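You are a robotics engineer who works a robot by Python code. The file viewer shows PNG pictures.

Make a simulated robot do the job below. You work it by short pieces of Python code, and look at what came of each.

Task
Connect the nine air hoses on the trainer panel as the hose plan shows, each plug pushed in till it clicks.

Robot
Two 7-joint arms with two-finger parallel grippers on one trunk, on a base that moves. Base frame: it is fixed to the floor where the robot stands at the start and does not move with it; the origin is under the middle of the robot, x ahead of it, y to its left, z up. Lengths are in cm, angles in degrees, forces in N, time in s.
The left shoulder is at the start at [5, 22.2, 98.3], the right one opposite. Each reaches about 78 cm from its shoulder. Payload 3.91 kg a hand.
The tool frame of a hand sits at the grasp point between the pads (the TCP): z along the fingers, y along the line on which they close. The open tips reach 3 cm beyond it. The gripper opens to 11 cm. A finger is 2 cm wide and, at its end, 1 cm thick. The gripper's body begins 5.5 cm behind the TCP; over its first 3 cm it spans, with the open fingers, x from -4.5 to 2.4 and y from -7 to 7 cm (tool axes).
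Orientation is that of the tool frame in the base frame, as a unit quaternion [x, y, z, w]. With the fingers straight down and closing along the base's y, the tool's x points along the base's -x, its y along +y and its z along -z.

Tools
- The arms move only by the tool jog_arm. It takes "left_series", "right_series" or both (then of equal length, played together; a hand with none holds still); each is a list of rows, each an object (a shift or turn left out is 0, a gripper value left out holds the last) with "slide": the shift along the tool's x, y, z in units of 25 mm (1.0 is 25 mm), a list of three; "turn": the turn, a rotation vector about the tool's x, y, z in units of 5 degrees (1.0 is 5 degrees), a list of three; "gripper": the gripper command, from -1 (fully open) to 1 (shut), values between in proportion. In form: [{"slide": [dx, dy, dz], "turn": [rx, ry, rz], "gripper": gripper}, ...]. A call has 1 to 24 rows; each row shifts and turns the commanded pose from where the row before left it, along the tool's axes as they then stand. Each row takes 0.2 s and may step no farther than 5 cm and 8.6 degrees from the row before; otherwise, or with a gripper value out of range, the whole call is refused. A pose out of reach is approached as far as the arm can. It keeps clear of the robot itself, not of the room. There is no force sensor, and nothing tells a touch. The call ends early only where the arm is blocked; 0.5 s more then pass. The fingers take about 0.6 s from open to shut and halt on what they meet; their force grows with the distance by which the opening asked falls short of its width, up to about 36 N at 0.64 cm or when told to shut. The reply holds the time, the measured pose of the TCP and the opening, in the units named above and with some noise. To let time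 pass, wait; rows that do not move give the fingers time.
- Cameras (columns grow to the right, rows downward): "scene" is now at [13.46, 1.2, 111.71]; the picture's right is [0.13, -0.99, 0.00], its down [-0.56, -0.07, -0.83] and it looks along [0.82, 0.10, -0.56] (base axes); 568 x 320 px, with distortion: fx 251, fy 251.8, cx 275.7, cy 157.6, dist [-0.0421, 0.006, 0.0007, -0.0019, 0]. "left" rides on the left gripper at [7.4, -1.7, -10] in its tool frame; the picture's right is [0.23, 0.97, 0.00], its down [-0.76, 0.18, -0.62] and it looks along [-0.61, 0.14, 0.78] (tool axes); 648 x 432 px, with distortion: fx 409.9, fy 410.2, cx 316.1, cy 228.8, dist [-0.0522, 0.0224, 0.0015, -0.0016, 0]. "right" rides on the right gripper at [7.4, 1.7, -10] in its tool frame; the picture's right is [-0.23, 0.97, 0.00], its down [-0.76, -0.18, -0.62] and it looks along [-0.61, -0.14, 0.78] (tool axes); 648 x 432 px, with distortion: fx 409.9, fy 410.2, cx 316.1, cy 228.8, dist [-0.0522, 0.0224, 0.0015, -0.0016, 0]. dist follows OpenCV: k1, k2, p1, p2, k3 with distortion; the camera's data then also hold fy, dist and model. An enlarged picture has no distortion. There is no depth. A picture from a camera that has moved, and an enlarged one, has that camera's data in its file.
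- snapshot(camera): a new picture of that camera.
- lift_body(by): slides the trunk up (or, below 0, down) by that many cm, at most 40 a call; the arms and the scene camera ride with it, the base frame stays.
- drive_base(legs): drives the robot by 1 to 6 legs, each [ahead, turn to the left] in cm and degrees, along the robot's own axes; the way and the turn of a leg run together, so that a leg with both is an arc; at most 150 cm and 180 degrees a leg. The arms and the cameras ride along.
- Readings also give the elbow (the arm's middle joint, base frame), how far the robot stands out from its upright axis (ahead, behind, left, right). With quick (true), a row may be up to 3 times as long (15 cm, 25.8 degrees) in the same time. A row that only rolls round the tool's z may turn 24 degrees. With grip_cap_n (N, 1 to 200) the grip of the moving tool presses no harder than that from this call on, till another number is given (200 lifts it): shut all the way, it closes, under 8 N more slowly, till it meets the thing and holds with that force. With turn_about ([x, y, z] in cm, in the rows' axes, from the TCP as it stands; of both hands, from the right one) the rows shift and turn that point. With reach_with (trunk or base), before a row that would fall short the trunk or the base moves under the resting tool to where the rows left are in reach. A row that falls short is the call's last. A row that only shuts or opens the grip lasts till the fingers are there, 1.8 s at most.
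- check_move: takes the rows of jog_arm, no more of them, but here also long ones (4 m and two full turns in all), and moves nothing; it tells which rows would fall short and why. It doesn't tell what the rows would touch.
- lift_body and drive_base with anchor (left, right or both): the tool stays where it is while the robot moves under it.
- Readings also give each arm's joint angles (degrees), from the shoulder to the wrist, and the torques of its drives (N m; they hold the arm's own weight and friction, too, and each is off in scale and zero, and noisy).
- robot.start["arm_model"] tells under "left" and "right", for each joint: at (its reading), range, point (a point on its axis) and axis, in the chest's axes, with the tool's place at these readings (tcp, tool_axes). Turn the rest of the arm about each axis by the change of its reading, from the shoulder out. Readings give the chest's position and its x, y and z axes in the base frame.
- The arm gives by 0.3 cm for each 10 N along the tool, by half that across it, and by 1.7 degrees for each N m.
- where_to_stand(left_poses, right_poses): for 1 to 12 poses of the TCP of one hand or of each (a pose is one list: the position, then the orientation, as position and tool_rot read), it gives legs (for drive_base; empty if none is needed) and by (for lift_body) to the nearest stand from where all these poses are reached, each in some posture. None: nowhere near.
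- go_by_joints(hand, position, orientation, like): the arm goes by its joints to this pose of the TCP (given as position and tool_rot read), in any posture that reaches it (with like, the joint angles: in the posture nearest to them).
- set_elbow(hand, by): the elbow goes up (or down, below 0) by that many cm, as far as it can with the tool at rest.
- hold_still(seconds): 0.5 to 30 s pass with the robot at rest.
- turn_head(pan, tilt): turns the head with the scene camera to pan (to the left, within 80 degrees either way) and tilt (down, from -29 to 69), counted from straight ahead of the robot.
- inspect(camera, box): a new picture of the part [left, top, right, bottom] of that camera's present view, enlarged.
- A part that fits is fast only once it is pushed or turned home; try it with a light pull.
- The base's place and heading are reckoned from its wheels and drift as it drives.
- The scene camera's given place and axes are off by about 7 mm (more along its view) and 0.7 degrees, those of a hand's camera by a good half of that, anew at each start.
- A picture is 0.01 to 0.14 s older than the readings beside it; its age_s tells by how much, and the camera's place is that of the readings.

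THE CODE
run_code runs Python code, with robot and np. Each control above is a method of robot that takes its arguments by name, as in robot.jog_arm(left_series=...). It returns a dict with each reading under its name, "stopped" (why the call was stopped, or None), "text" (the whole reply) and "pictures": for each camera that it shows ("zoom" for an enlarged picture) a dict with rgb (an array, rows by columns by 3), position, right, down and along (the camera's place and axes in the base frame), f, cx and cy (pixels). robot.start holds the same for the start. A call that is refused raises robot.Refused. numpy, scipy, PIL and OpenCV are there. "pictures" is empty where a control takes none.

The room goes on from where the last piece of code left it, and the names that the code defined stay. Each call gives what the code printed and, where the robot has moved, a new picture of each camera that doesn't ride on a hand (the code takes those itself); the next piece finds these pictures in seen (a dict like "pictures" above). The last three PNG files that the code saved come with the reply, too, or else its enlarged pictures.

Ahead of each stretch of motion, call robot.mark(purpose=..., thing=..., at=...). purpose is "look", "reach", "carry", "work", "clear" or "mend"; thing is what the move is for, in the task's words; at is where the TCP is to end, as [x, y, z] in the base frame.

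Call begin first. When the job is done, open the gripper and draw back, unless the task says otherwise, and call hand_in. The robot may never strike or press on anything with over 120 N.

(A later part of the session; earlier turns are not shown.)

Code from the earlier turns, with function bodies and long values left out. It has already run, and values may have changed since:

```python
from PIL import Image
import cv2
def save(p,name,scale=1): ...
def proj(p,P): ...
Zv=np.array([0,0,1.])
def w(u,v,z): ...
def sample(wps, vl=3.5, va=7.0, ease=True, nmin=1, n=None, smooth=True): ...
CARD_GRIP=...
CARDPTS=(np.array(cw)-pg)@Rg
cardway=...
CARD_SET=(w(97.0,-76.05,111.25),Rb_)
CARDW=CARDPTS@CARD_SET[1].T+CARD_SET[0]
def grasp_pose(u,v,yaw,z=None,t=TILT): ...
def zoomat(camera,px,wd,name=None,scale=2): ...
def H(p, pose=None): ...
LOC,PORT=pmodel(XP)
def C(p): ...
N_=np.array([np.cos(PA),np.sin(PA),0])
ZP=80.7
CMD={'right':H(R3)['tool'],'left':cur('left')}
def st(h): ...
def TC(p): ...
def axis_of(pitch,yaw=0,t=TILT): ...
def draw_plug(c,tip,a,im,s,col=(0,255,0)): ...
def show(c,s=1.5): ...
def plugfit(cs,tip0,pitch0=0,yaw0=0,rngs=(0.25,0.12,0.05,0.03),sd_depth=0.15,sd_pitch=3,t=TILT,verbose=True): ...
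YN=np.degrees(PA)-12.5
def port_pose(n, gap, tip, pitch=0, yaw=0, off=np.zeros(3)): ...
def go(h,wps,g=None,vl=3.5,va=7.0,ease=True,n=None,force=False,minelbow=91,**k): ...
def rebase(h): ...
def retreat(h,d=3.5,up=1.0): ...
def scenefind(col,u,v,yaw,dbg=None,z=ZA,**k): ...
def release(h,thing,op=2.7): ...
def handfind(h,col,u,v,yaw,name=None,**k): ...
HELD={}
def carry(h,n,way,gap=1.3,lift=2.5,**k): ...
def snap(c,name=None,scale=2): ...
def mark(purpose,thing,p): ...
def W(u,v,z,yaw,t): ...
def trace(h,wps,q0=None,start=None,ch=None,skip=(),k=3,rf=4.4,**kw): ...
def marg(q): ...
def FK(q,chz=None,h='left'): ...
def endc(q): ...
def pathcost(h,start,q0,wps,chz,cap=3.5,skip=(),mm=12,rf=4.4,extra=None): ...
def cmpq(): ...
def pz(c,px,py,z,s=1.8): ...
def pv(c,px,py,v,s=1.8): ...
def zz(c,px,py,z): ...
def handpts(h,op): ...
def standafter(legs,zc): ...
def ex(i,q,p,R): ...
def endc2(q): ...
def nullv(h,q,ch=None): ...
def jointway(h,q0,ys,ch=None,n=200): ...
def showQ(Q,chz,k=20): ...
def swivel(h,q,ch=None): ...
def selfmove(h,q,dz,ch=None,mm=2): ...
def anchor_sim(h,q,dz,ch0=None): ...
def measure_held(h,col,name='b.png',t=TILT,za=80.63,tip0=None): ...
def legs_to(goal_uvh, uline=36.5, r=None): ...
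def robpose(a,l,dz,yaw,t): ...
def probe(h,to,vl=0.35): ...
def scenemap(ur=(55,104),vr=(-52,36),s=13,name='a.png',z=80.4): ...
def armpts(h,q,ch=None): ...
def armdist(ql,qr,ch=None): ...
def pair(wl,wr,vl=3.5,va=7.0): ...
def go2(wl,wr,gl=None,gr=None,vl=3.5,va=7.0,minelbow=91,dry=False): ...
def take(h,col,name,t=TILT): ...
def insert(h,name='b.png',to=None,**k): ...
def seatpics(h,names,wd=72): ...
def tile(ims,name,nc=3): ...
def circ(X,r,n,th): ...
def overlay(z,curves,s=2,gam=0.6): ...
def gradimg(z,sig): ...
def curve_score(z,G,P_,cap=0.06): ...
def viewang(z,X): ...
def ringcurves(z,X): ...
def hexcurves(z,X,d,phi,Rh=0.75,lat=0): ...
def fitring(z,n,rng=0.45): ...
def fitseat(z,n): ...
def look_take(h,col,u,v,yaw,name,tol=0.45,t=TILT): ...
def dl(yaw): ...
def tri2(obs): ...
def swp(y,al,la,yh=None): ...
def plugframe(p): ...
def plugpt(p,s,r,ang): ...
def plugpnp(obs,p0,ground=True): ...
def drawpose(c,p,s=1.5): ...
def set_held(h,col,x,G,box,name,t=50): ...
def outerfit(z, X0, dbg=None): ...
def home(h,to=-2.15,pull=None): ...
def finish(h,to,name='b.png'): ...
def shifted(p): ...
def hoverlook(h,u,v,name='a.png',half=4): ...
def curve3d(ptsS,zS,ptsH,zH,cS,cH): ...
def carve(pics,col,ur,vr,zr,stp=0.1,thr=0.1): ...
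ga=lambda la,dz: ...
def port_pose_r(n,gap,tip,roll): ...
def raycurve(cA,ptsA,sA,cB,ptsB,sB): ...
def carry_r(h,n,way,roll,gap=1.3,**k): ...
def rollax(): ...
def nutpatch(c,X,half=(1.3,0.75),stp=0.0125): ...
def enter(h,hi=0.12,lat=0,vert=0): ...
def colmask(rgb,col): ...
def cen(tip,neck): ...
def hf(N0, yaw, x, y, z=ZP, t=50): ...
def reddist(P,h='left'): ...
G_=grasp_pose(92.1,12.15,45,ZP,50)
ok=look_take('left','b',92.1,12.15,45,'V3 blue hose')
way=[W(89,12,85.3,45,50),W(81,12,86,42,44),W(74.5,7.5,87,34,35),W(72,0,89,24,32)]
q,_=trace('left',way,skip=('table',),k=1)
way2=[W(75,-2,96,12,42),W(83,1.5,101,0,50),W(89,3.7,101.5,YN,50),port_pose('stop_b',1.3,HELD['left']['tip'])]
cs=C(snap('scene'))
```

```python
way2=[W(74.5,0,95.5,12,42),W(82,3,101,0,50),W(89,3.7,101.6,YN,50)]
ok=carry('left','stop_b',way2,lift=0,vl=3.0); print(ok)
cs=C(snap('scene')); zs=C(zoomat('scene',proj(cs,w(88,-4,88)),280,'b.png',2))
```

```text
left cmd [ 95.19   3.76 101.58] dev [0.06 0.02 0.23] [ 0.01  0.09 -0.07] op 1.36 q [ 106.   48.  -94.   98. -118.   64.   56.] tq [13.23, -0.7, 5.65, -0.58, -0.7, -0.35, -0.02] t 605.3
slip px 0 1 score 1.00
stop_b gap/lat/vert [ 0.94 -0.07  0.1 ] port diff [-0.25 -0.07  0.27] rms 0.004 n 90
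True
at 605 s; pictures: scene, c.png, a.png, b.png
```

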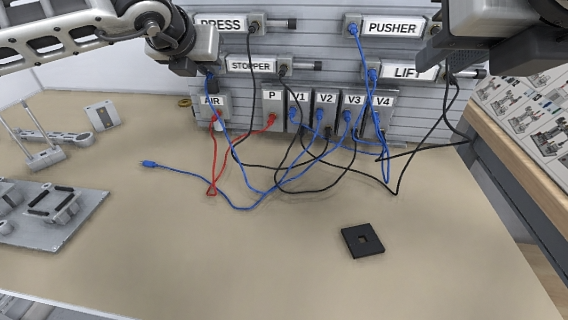

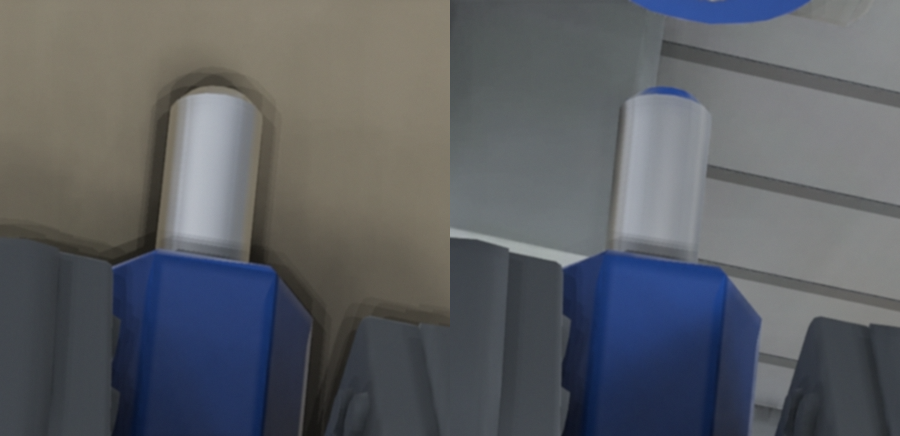

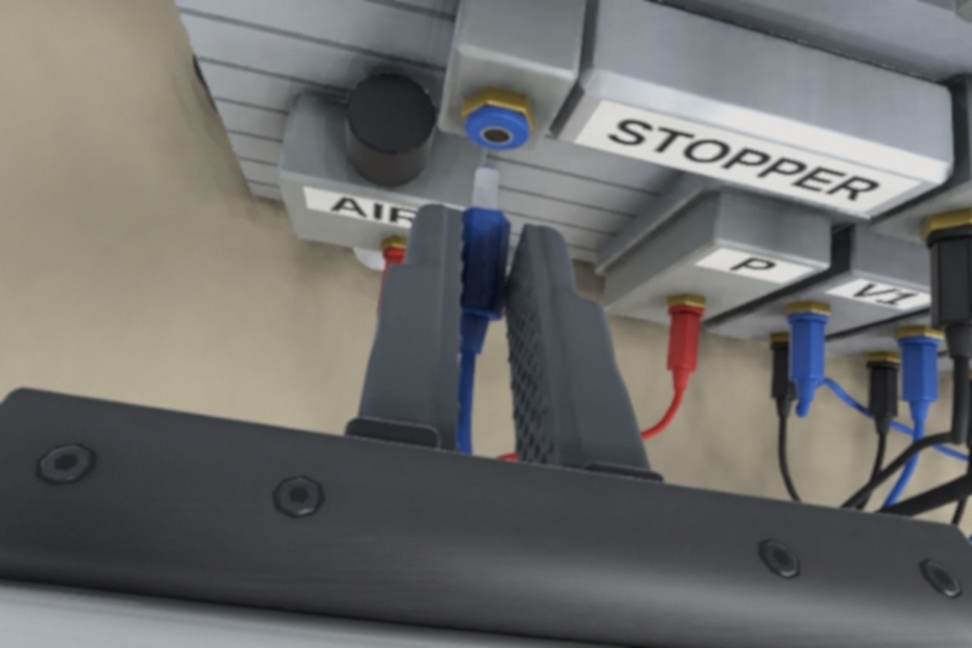

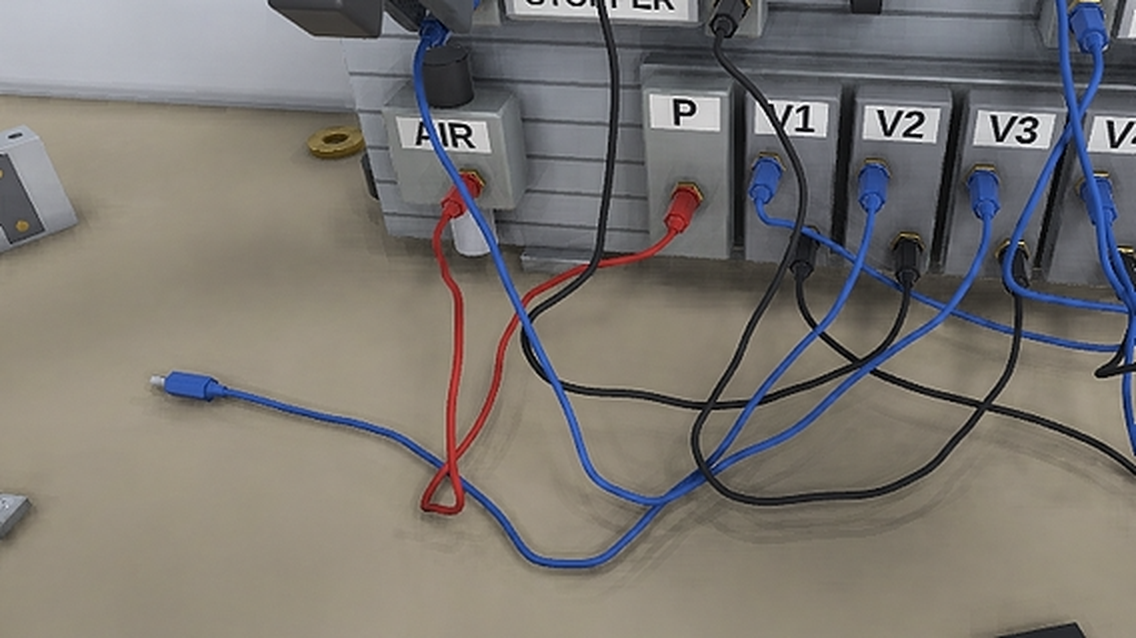

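```python
ok=insert('left'); st('left')
```

```text
enter: gap -0.31 lat -0.03 match 0.99 F [ 4.63  1.05 -0.56]
home: gap -1.312 match 0.97 F [16.88 -1.13  1.11]
pull: gap -1.337 match 0.97 F [-2.86 -0.91  0.09]
SEATED
left cmd [ 97.17   3.59 101.68] dev [ 0.39 -0.08  0.18] [ 0.1   0.25 -0.04] op 1.36 q [ 105.   44.  -94.   92. -117.   63.   53.] tq [13.17, -0.18, 5.61, 0.47, -0.26, -0.41, -0.04] t 608.9
at 609 s; pictures: scene, b.png
```

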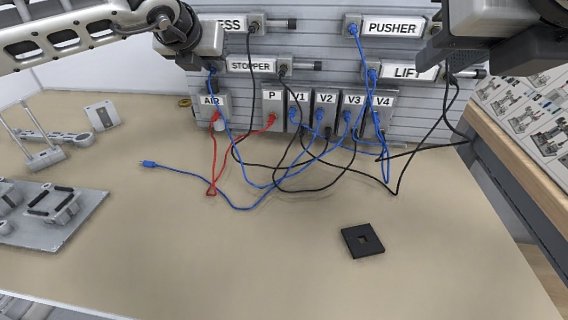

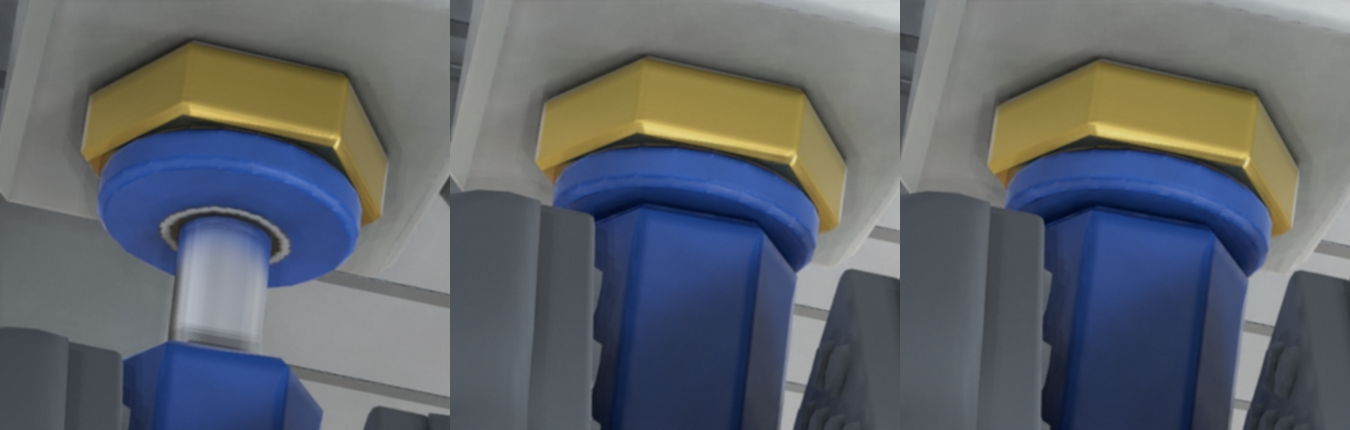

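```python
release('left','V3 blue hose',2.9)
o=seatpics('left',['stop_b']); d,phi,sc,im=fitseat(o[0][1],'stop_b'); print(d,phi,sc); Image.fromarray(im).save('b.png')
rebase('left')
(u_,v_,y_),sc=scenefind('b',89.8,19.5,80); print(u_,v_,y_,sc)
G_=grasp_pose(u_-0.2,v_-0.1,y_-14,ZP,50); hov=(G_[0]+2.6*Zv-0.8*G_[1][:,2],G_[1])
way=[retreat('left',4,1.5),W(89,11,103,15,50),W(87,17,94,50,50),hov]
q,_=trace('left',way+[G_],skip=('table',),k=2); print([float(reddist(P_).min()) for P_ in sample([CMD['left']]+way+[G_])])
wayc=[W(86,17,85.3,y_-16,50),W(80,13.5,86,48,44),W(74.5,7.5,87,34,35),W(72.5,1,89.5,24,32),W(75,2,97,12,42),W(83,7.5,107,0,50),W(89,9.2,109.6,YN,50)]
trace('left',wayc,q0=q,start=G_,skip=('table',),k=2); snap('scene','a.png',2);
```

```text
0.08600000000000002 31.5 0.8126504013998516
89.77999999999999 19.519999999999996 80.0 0.865079939365387
1 [ 94.   4. 106.] [ 110.   47.  -92.   98. -114.   69.   54.] e 0.0 m 45 E [ 61.  26. 112.] 3.5 ('hand', 'press')
3 [ 90.   9. 104.] [ 112.   56.  -94.  110. -120.   78.   67.] e 0.0 m 34 E [ 58.  29. 111.] 8.1 ('hand', 'press')
5 [ 88.  13. 101.] [ 110.   59.  -97.  113. -125.   86.   79.] e 0.0 m 29 E [ 57.  30. 110.] 10.3 ('hand', 'airunit')
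7 [87. 16. 98.] [ 107.   58. -100.  113. -130.   93.   91.] e 0.0 m 21 E [ 58.  29. 109.] 11.3 ('hand', 'airunit')
9 [87. 17. 93.] [ 102.   53. -103.  108. -132.   99.  105.] e 0.0 m 15 E [ 60.  28. 108.] 8.3 ('hand', 'baseplate')
11 [88. 17. 86.] [  93.   45. -105.   96. -133.  101.  117.] e 0.0 m 14 E [ 63.  25. 105.] 6.6 ('hand', 'baseplate')
13 [89. 18. 83.] [  89.   43. -107.   92. -135.   98.  120.] e 0.0 m 17 E [ 64.  24. 103.] 6.2 ('hand', 'baseplate')
worst (np.float64(2.3), ('hand', 'stopper'), 0) maxerr 0.02 n 14
[14.6, 16.3, 15.7, 14.4, 13.3, 12.2, 11.1, 9.9, 8.7, 7.1, 4.7, 2.0, 1.5, 2.2]
1 [85. 17. 85.] [  93.   50. -106.  106. -134.  102.  120.] e 0.0 m 13 E [ 62.  27. 105.] 4.4 ('hand', 'baseplate')
3 [80. 14. 86.] [  95.   57. -105.  123. -134.   99.  117.] e 0.0 m 15 E [ 59.  29. 105.] 6.2 ('hand', 'baseplate')
5 [75.  9. 87.] [  96.   58. -103.  135. -126.   98.  114.] e 0.0 m 9 E [ 58.  30. 106.] 10.9 ('hand', 'baseplate')
7 [73.  2. 88.] [  98.   48.  -98.  138. -117.  100.  117.] e 0.0 m 5 E [ 62.  26. 107.] 17.1 ('fore', 'baseplate')
9 [74.  1. 94.] [ 104.   50.  -94.  140. -115.   99.  106.] e 0.0 m 3 E [ 61.  27. 109.] 19.6 ('hand', 'baseplate')
11 [ 76.   3. 100.] [ 111.   57.  -89.  137. -113.   94.   88.] e 0.0 m 6 E [ 58.  29. 111.] 21.0 ('hand', 'stopper')
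13 [ 80.   6. 105.] [ 113.   63.  -86.  128. -111.   86.   70.] e 0.0 m 15 E [ 55.  31. 111.] 17.2 ('hand', 'press')
15 [ 85.   8. 108.] [ 114.   62.  -85.  116. -109.   79.   54.] e 0.0 m 28 E [ 55.  31. 111.] 12.3 ('hand', 'press')
17 [ 89.   9. 110.] [ 113.   59.  -85.  106. -108.   76.   47.] e 0.0 m 37 E [ 56.  30. 111.] 8.8 ('hand', 'press')
worst (np.float64(4.4), ('hand', 'baseplate'), 1) maxerr 0.02 n 18
at 610 s; pictures: scene, b.png, a.png
```

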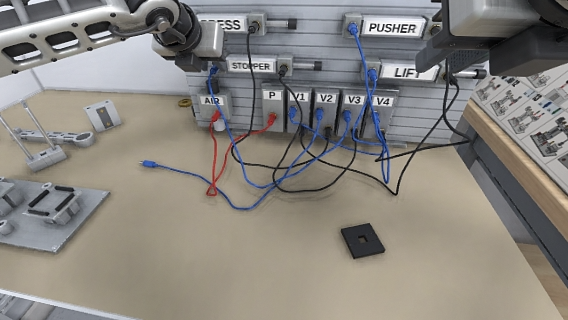

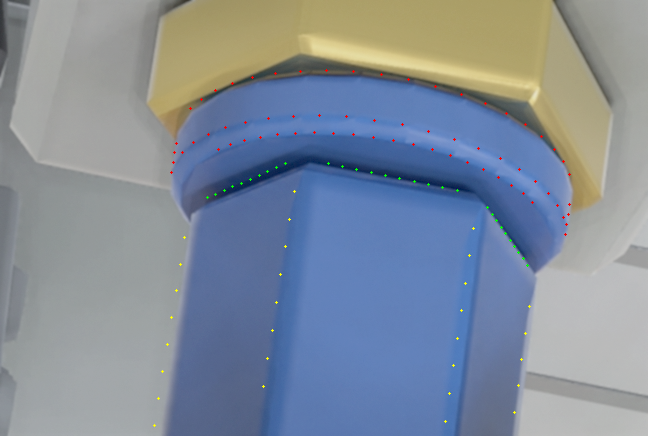

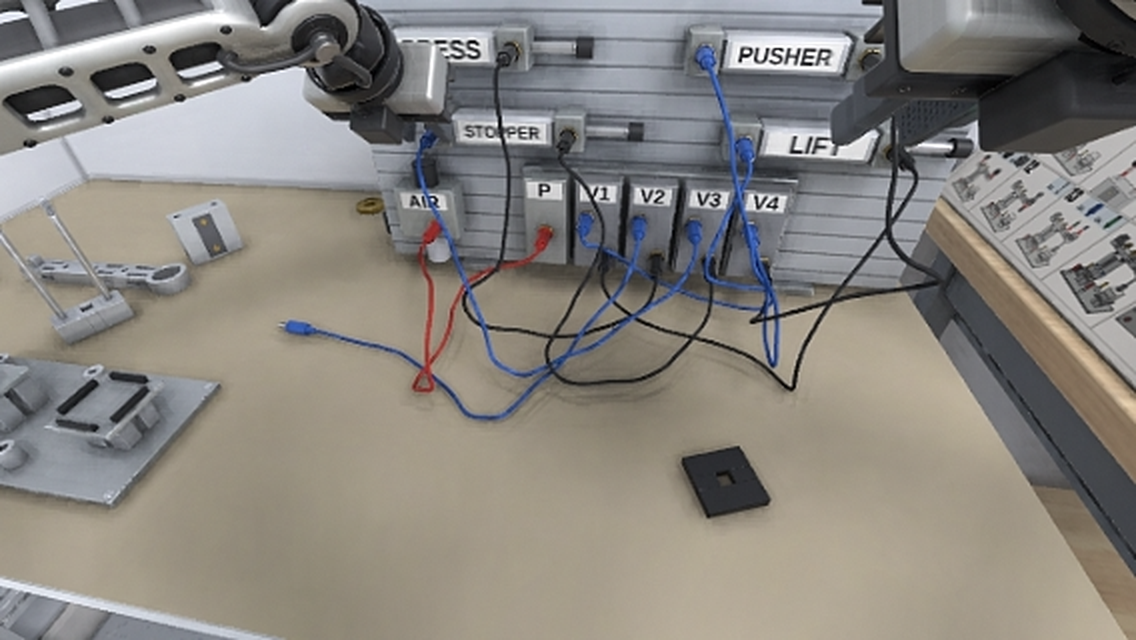

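```python
mark('reach','V2 blue hose plug',G_[0])
go('left',way); st('left')
zh=hoverlook('left',89.7,19.5,'a.png',4); (u_,v_,y_),sc=handfind('left','b',89.7,19.5,80); print(u_,v_,y_,sc); snap('left','b.png',1.5)
```

```text
left cmd [88.54 17.09 85.86] dev [ 0.08  0.11 -0.15] [0.39 0.02 0.3 ] op 2.96 q [  93.   44. -106.   94. -133.  100.  118.] tq [12.36, 0.76, 4.36, 0.41, -0.78, 0.22, -0.17] t 612.6
89.44 19.359999999999996 83.0 0.8711053729057312
at 613 s; pictures: scene, a.png, b.png
```

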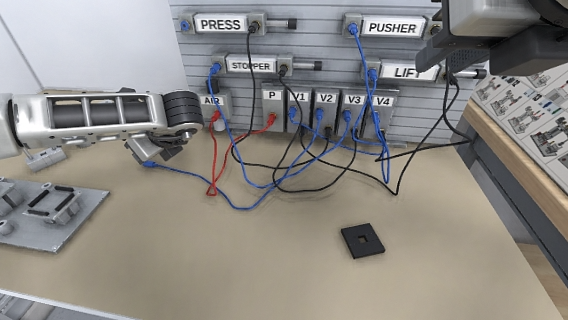

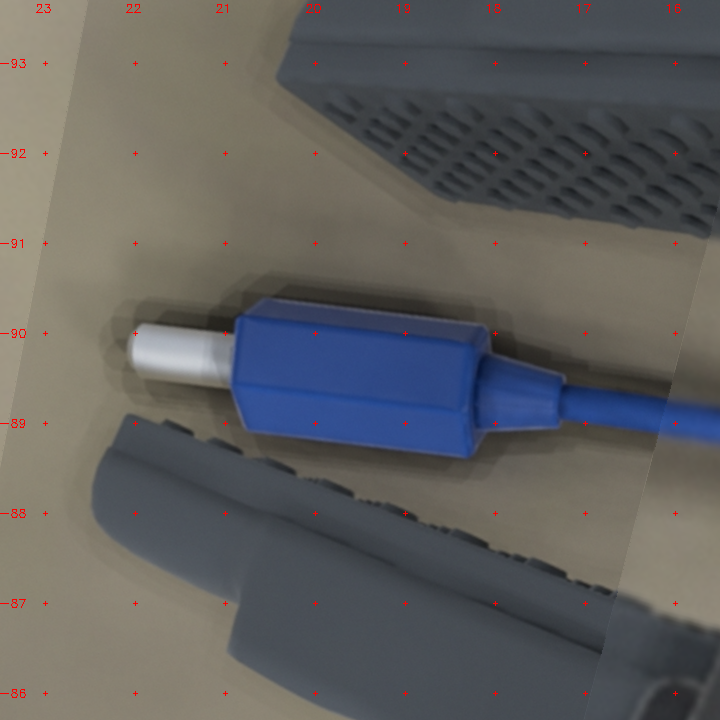

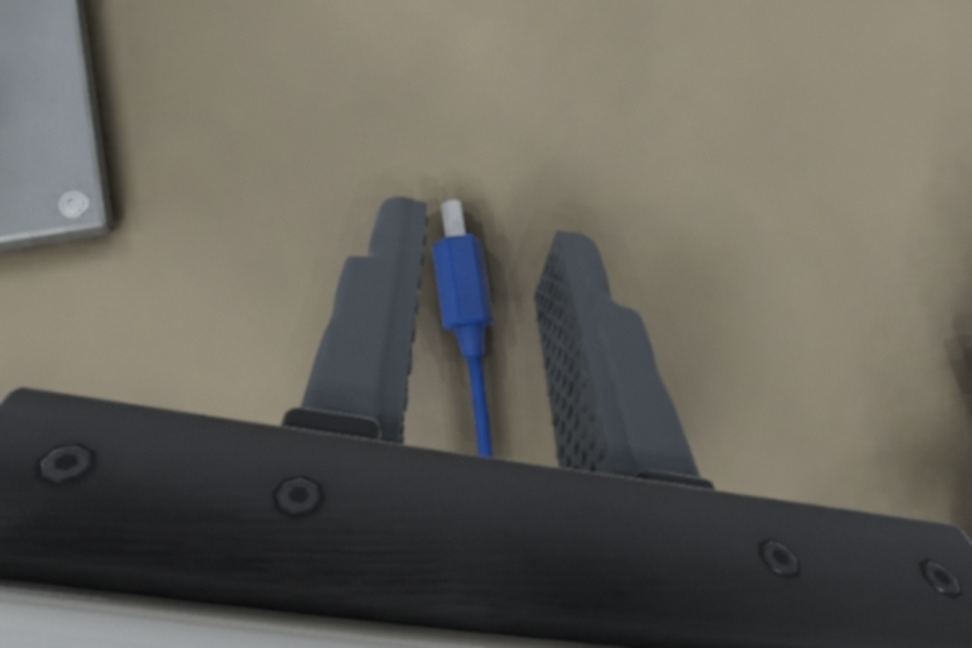

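```python
G_=grasp_pose(89.45,19.3,71,ZP-0.08,50)
go('left',[(G_[0]+1.3*Zv-0.3*G_[1][:,2],G_[1]),G_],vl=1.4); st('left')
ok=look_take('left','b',89.45,19.3,71,'V2 blue hose'); print(ok)
if ok: print(HELD['left']['tip'],HELD['left']['shift'])
```

```text
left cmd [88.82 17.47 82.66] dev [-0.2   0.07  0.1 ] [ 0.01 -0.05  0.54] op 2.96 q [  89.   41. -106.   89. -133.  100.  122.] tq [12.95, 0.56, 3.98, 0.37, -0.67, 0.34, -0.07] t 613.7
found ax 0.08 lat 0.09 dyaw 11 sc 0.84
opening 1.35
plug tip [1.49 0.06 4.71] pitch -0.0 yaw 1.4 depth shift -0.22 med res 0.11 outl 0 / 27
prior [1.3  0.   4.88] z 82.81 82.66
plug tip [ 1.51 -0.03  4.44] pitch -0.0 yaw 1.4 depth shift -0.48 med res 0.23 outl 2 / 27
False
at 614 s; pictures: scene, a.png, b.png
```

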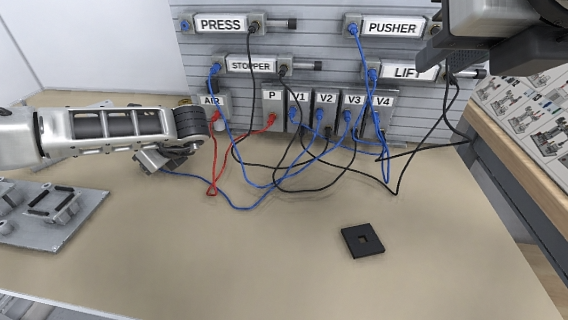

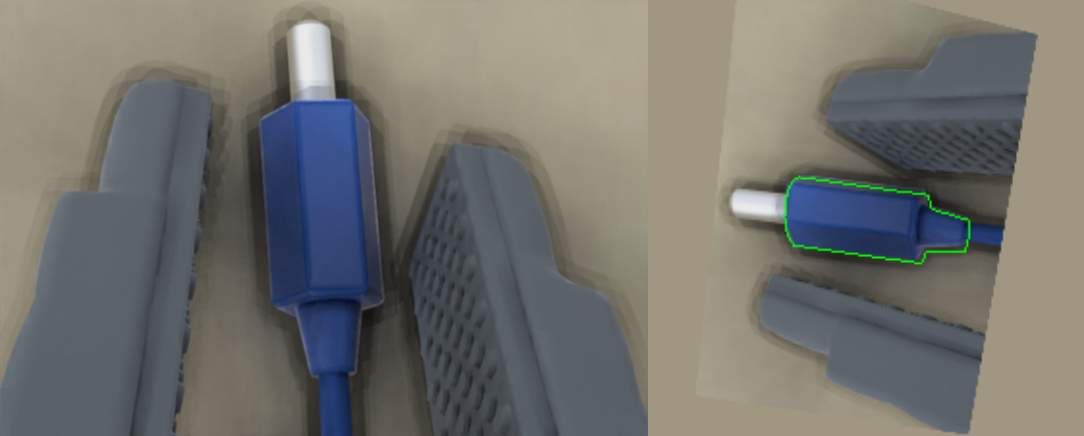

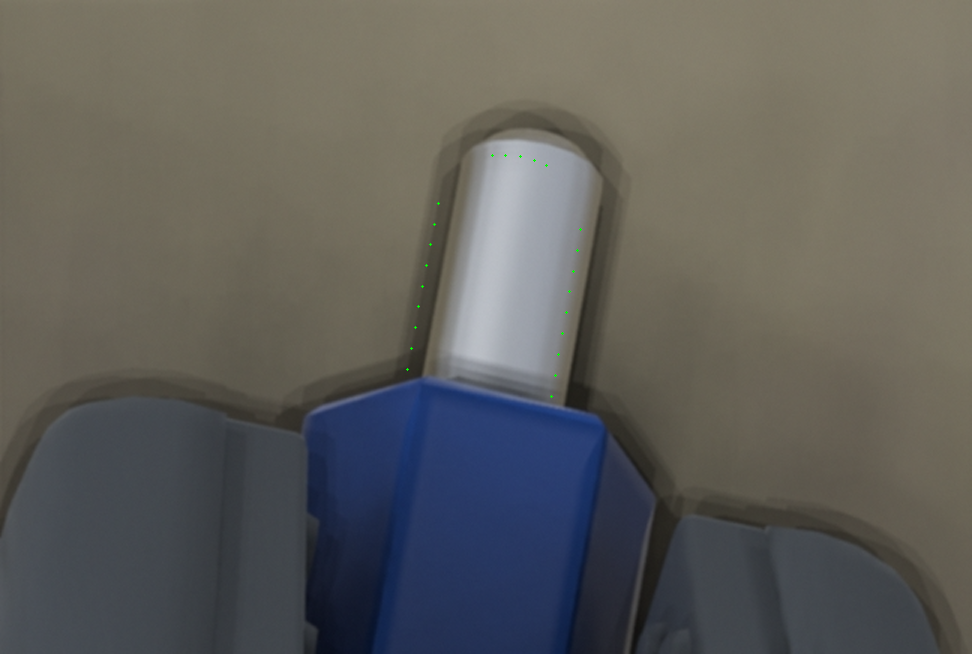

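```python
Hd=HELD['left']; cg=TC(Hd['G'])
x=plugfit([cg],np.array([1.47,0.06,4.74]),sd_pitch=0.5,rngs=(0.04,0.03,0.02),sd_depth=0.1,t=50)
im=show(cg,1.5); draw_plug(cg,x[:3],axis_of(x[3],x[4],50),im,1.5); Image.fromarray(im).save('b.png')
set_held('left','b',x,Hd['G'],Hd['box'],'V2 blue hose'); print(HELD['left']['tip'],Hd['prior'])
```

```text
plug tip [1.49 0.06 4.7 ] pitch -0.0 yaw 1.4 depth shift -0.04 med res 0.11 outl 0 / 27
[1.45 0.08 4.8 ] [1.27 0.01 4.97]
at 614 s; pictures: b.png
```

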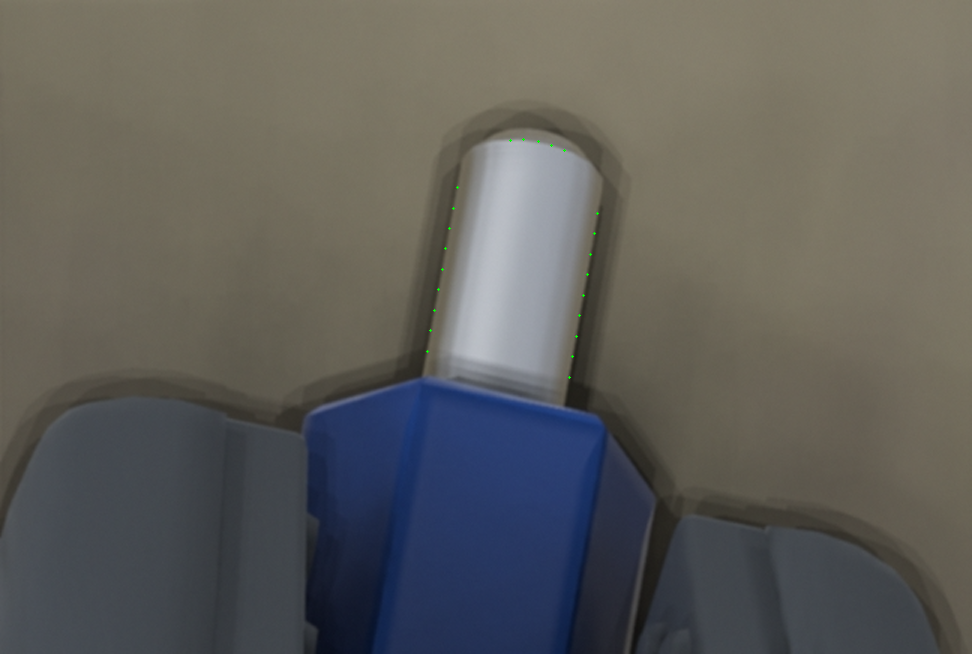

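```python
wayc=[W(86.5,16.5,85.3,65,50),W(80,13.5,86,48,44),W(74.5,8,87,34,35),W(73,3,90,24,33)]
trace('left',wayc,skip=('table',),k=2)
mark('carry','V2 blue hose to PRESS',port_pose('press_b',1.3,HELD['left']['tip'])[0])
go('left',wayc,vl=3.0); st('left')
cs=C(snap('scene')); zs=C(zoomat('scene',proj(cs,w(84,-2,83)),240,'a.png',2)); snap('left','b.png',1.5); snap('right','c.png',1.5)
```

```text
1 [85. 16. 86.] [  93.   48. -106.  106. -134.  102.  121.] e 0.0 m 12 E [ 62.  26. 105.] 5.1 ('hand', 'baseplate')
3 [80. 14. 86.] [  95.   57. -106.  123. -133.   99.  117.] e 0.0 m 15 E [ 59.  29. 105.] 6.3 ('hand', 'baseplate')
5 [75.  9. 87.] [  97.   59. -103.  136. -126.   98.  114.] e 0.0 m 8 E [ 58.  30. 106.] 10.8 ('hand', 'baseplate')
7 [73.  4. 89.] [ 100.   54.  -99.  139. -118.   98.  111.] e 0.0 m 4 E [ 60.  28. 107.] 16.1 ('hand', 'baseplate')
8 [73.  3. 90.] [ 101.   52.  -97.  139. -115.   98.  111.] e 0.0 m 4 E [ 60.  27. 108.] 17.4 ('hand', 'baseplate')
worst (np.float64(5.0), ('hand', 'baseplate'), 2) maxerr 0.00 n 9
left cmd [73.  3. 90.] dev [0.06 0.21 0.17] [ 0.19 -0.29  0.31] op 1.35 q [ 101.   52.  -98.  139. -115.   98.  110.] tq [8.58, -0.95, 3.37, -0.71, -0.6, 0.07, -0.08] t 617.2
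at 617 s; pictures: scene, a.png, b.png, c.png
```

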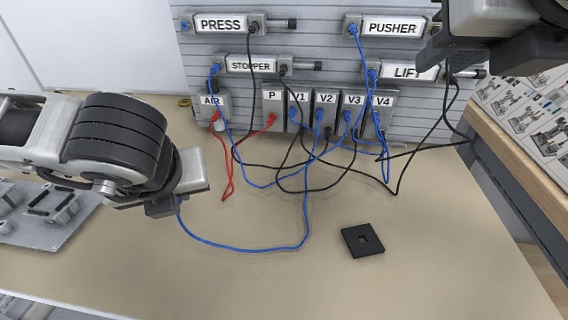

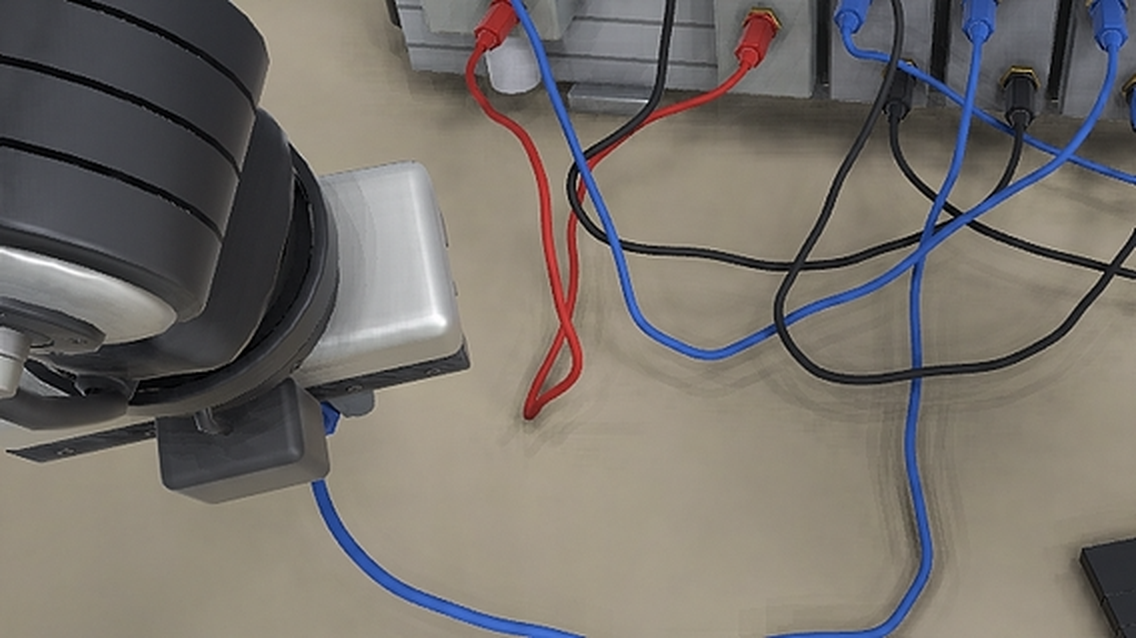

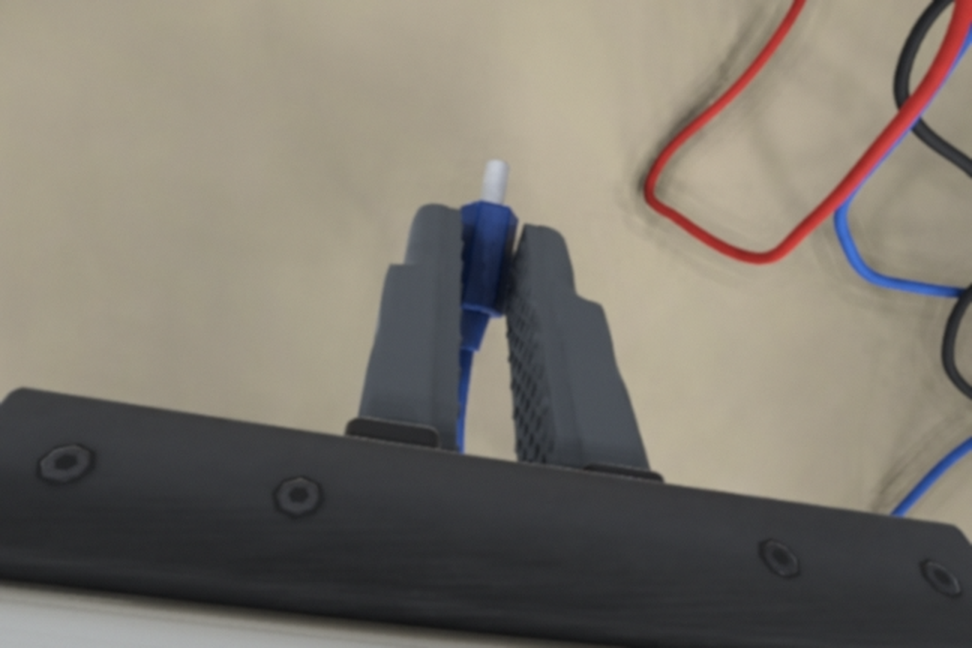

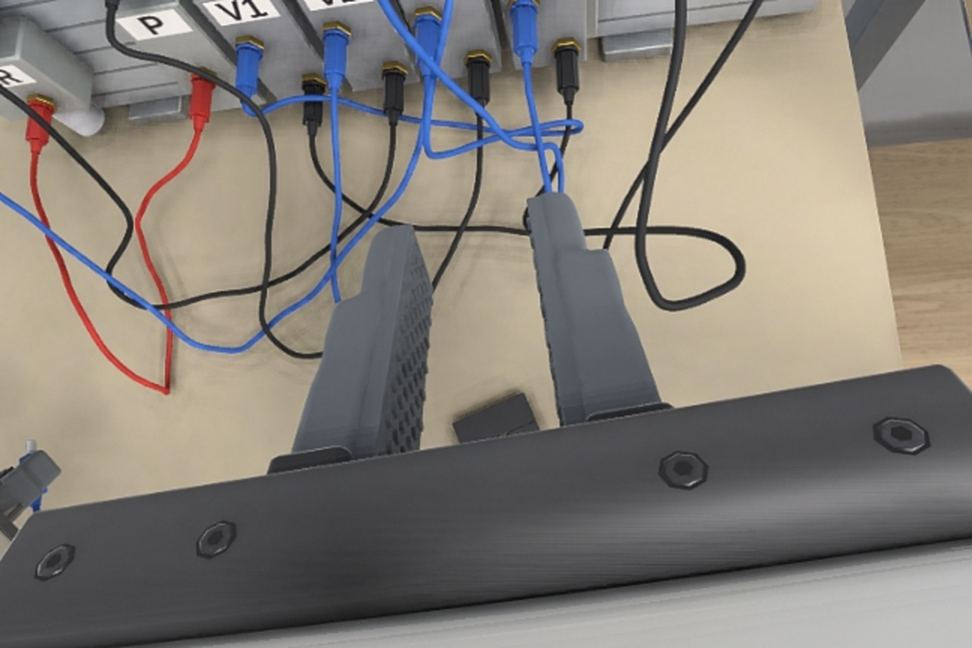

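```python
way2=[W(75.5,4,98,12,42),W(83,8,107,0,50),W(89,9.3,109.4,YN,50)]
ok=carry('left','press_b',way2,lift=0,vl=3.0); print(ok)
cs=C(snap('scene')); zs=C(zoomat('scene',proj(cs,w(88,-4,90)),300,'b.png',2))
```

```text
left cmd [ 95.48   9.51 109.2 ] dev [ 0.   -0.04 -0.06] [ 0.02 -0.04  0.19] op 1.35 q [ 110.   51.  -87.   90. -108.   70.   40.] tq [11.84, -1.59, 5.17, -1.08, -0.57, -0.65, -0.11] t 620.3
slip px -1 -1 score 0.99
press_b gap/lat/vert [ 1.04 -0.15  0.25] port diff [-0.24 -0.2   0.16] rms 0.004 n 90
True
at 620 s; pictures: scene, c.png, a.png, b.png
```

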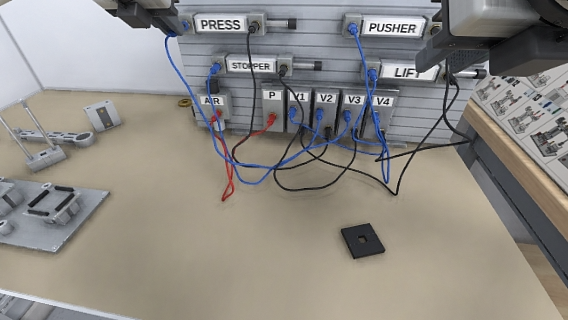

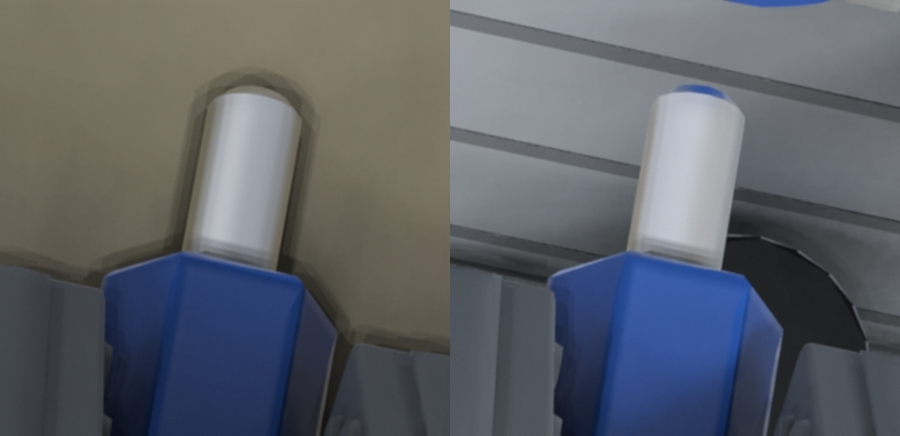

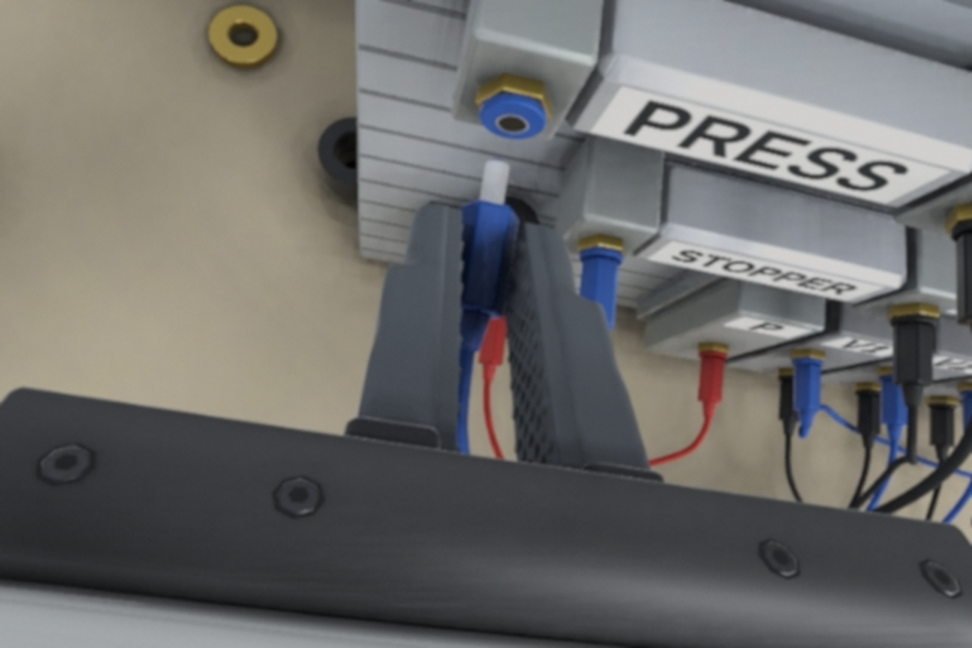

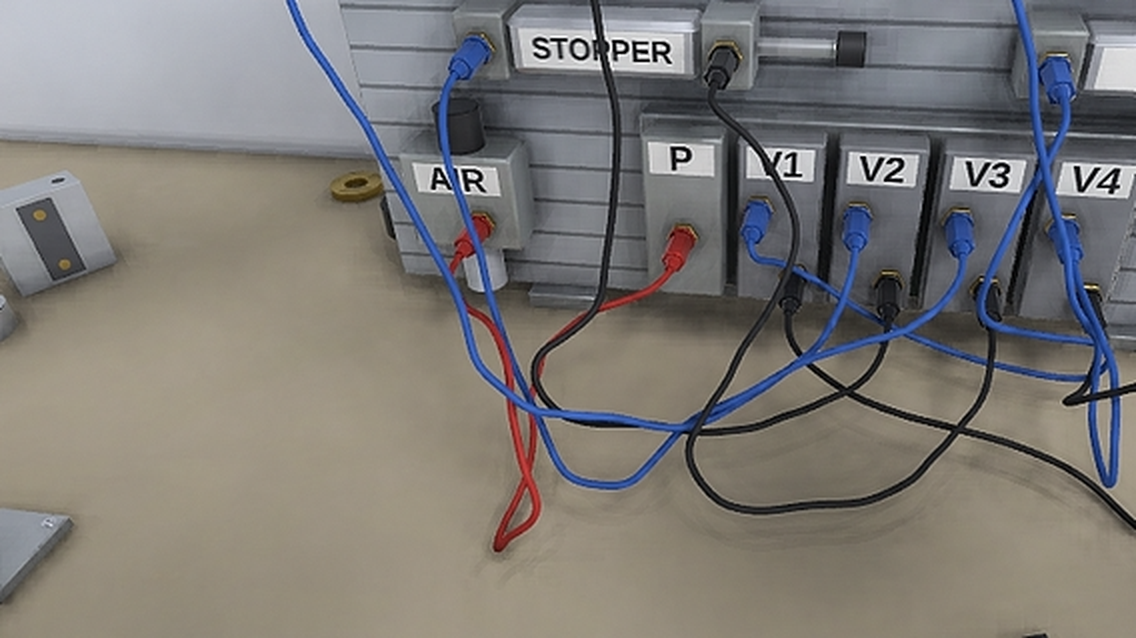

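```python
ok=insert('left'); st('left')
```

```text
enter: gap -0.33 lat 0.03 match 0.98 F [3.01 1.48 1.74]
home: gap -1.262 match 0.96 F [17.41  0.86  2.09]
pull: gap -1.262 match 0.97 F [-7.2   0.82  0.14]
SEATED
left cmd [ 97.51   9.26 109.45] dev [ 0.37 -0.15 -0.05] [-0.2   0.21  0.34] op 1.35 q [ 109.   48.  -86.   84. -108.   68.   37.] tq [12.54, -0.51, 4.85, -0.28, -0.13, 0.23, -0.04] t 624.2
at 624 s; pictures: scene, b.png
```

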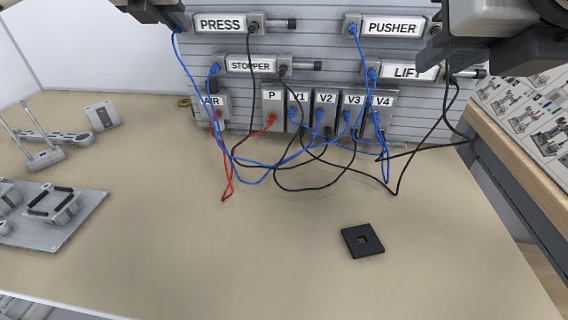

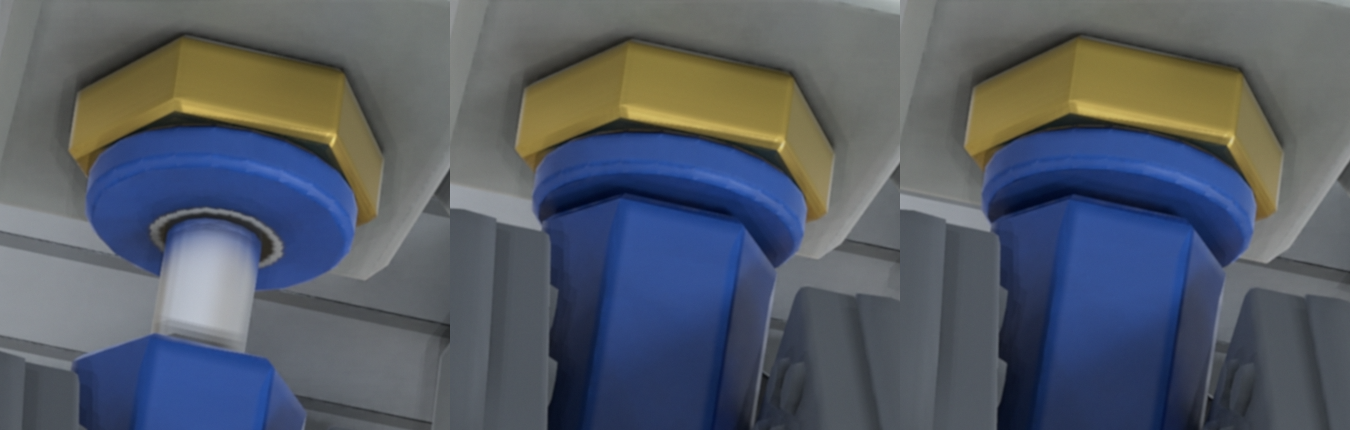

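```python
release('left','V2 blue hose',2.9)
rebase('left')
def seatcheck(h,names,name,wd=None):
    c=H(snap(h)); ims=[]
    for n in names:
        dist=np.linalg.norm(PORT[n]-c['position']); o=seatpics(h,[n],wd or max(40,min(72,72*15/dist)))
        if not o: continue
        try:
            d,phi,sc,im=fitseat(o[0][1],n); print(n,'gap %.3f phi %.0f sc %.2f dist %.0f'%(d,phi,sc,dist))
        except Exception as e:
            print(n,'fit failed',e); im=o[0][1]['rgb'].astype(np.uint8)
        im=np.ascontiguousarray(cv2.resize(im,(432,288))); cv2.putText(im,n,(5,20),0,0.7,(255,0,255),2); ims.append(im)
    while len(ims)%3: ims.append(np.zeros_like(ims[0]))
    Image.fromarray(np.vstack([np.hstack(ims[i:i+3]) for i in range(0,len(ims),3)])).save(name)
seatcheck('left',['press_b','stop_b','stop_k','p','v1b','v1k'],'a.png')
snap('left','b.png',1.5)
print(CARD_GRIP,CARD_SET); print(CARDPTS); print(CARDW); print(cardway)
```

```text
press_b gap 0.128 phi 29 sc 0.97 dist 16
stop_b gap 0.038 phi 53 sc 0.12 dist 24
stop_k gap 0.026 phi 34 sc 0.90 dist 32
p gap 0.116 phi 21 sc 0.81 dist 39
v1b gap 0.086 phi 33 sc 0.89 dist 40
v1k gap 0.110 phi 0 sc 0.55 dist 45
(array([ 88.21,  20.93, 105.14]), array([[ 0.41,  0.86, -0.31],
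       [ 0.72, -0.1 ,  0.69],
       [ 0.56, -0.5 , -0.66]])) (array([111.16, -53.25, 111.25]), array([[ 0.81,  0.15,  0.57],
       [-0.18, -0.85,  0.49],
       [ 0.56, -0.5 , -0.66]]))
[[-32.73   0.29  10.92]
 [-30.95   0.28   8.82]
 [-29.17   0.28   6.72]
 ...
 [  3.72  11.92  32.92]
 [  4.61  14.26  31.89]
 [  5.5   16.61  30.85]]
[[ 90.87 -42.15  85.64]
 [ 91.13 -43.5   88.03]
 [ 91.38 -44.85  90.42]
 ...
 [134.62 -48.01  85.53]
 [135.11 -50.68  85.53]
 [135.59 -53.35  85.54]]
[(array([ 86.13,  18.07, 112.  ]), array([[ 0.41,  0.86, -0.31],
       [ 0.72, -0.1 ,  0.68],
       [ 0.56, -0.5 , -0.66]])), (array([ 84.12,   6.36, 116.  ]), array([[ 0.41,  0.86, -0.31],
       [ 0.72, -0.1 ,  0.68],
       [ 0.56, -0.5 , -0.66]])), (array([ 87.74, -21.52, 116.5 ]), array([[ 0.5 ,  0.84, -0.21],
       [ 0.66, -0.22,  0.72],
       [ 0.56, -0.5 , -0.66]])), (array([ 84.91, -45.71, 116.5 ]), array([[ 0.77,  0.62,  0.18],
       [ 0.32, -0.61,  0.73],
       [ 0.56, -0.5 , -0.66]])), (array([ 89.13, -55.52, 116.5 ]), array([[ 0.82,  0.2 ,  0.54],
       [-0.13, -0.84,  0.52],
       [ 0.56, -0.5 , -0.66]])), (array([102.36, -55.15, 116.  ]), array([[ 0.81,  0.15,  0.57],
       [-0.18, -0.85,  0.49],
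       [ 0.56, -0.5 , -0.66]])), (array([111.02, -53.54, 115.6 ]), array([[ 0.81,  0.15,  0.57],
       [-0.18, -0.85,  0.49],
       [ 0.56, -0.5 , -0.66]]))]
at 625 s; pictures: scene, a.png, b.png
```

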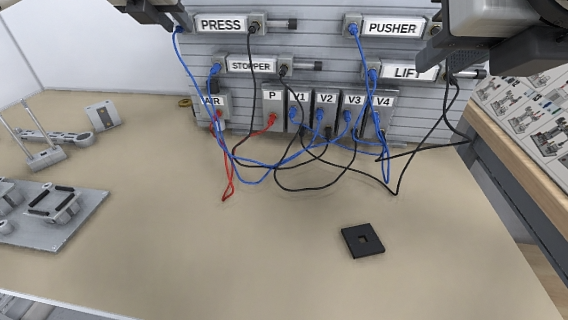

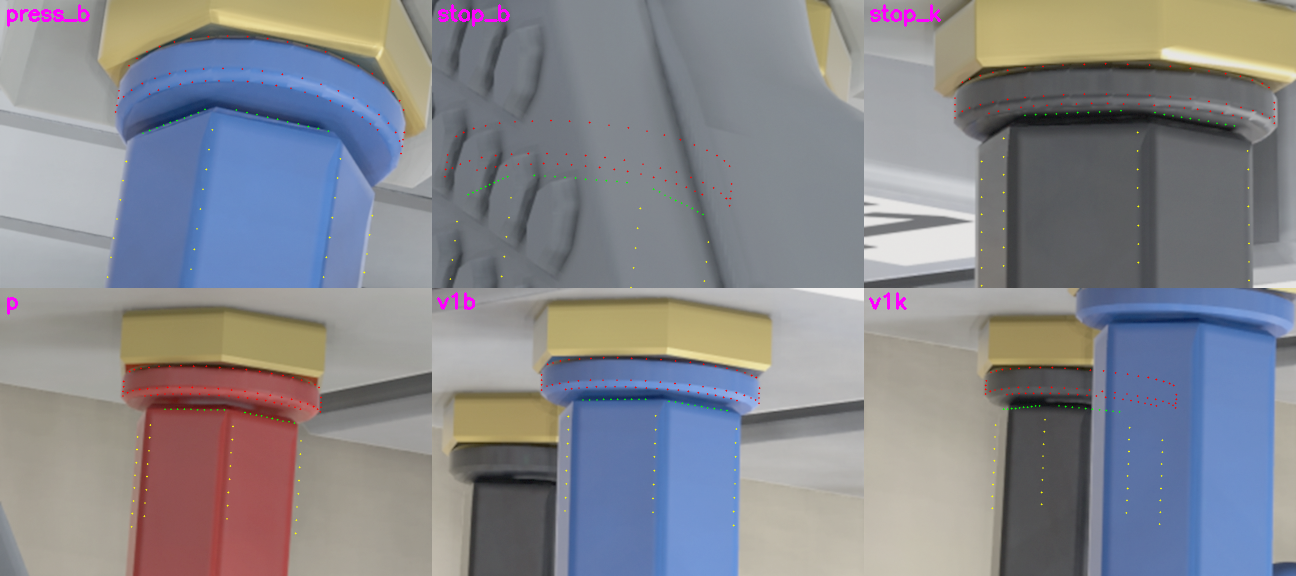

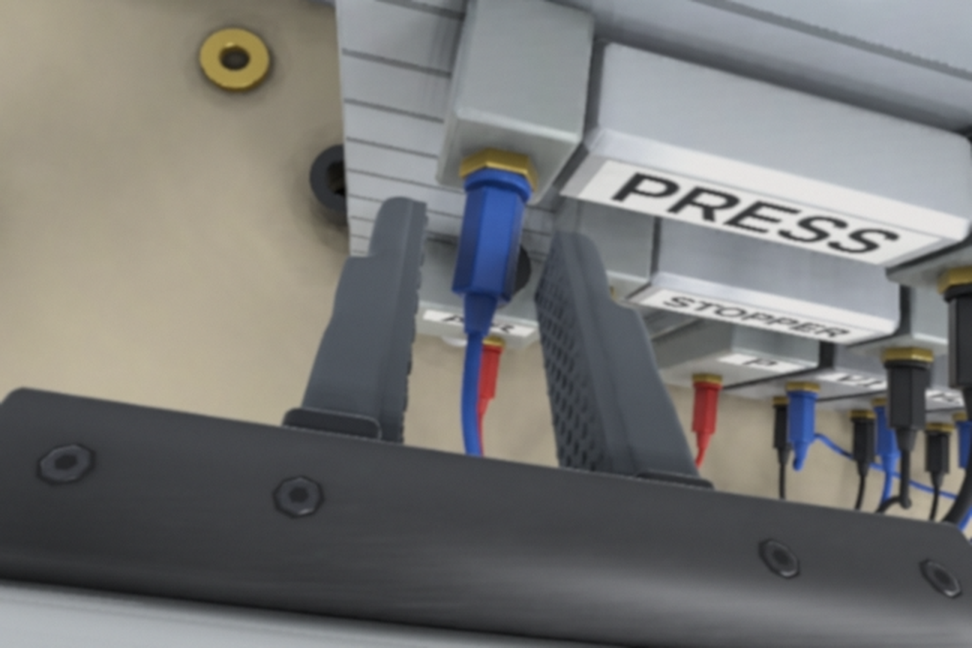

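```python
import glob,os
fs=sorted(glob.glob('*_zoom.png'),key=os.path.getmtime)[-12:]; print(fs)
c=H(snap('left')); z=H(zoomat('left',proj(c,PORT['press_b']-0.1*N_),72)); 
o=seatpics('left',['press_b'],72); print(fitseat(o[0][1],'press_b')[:3]); save(o[0][1],'a.png',1.5)
```

```text
[]
(np.float64(0.12800000000000003), np.float64(28.500000000000004), np.float64(0.975068857927605))
at 625 s; pictures: a.png
```

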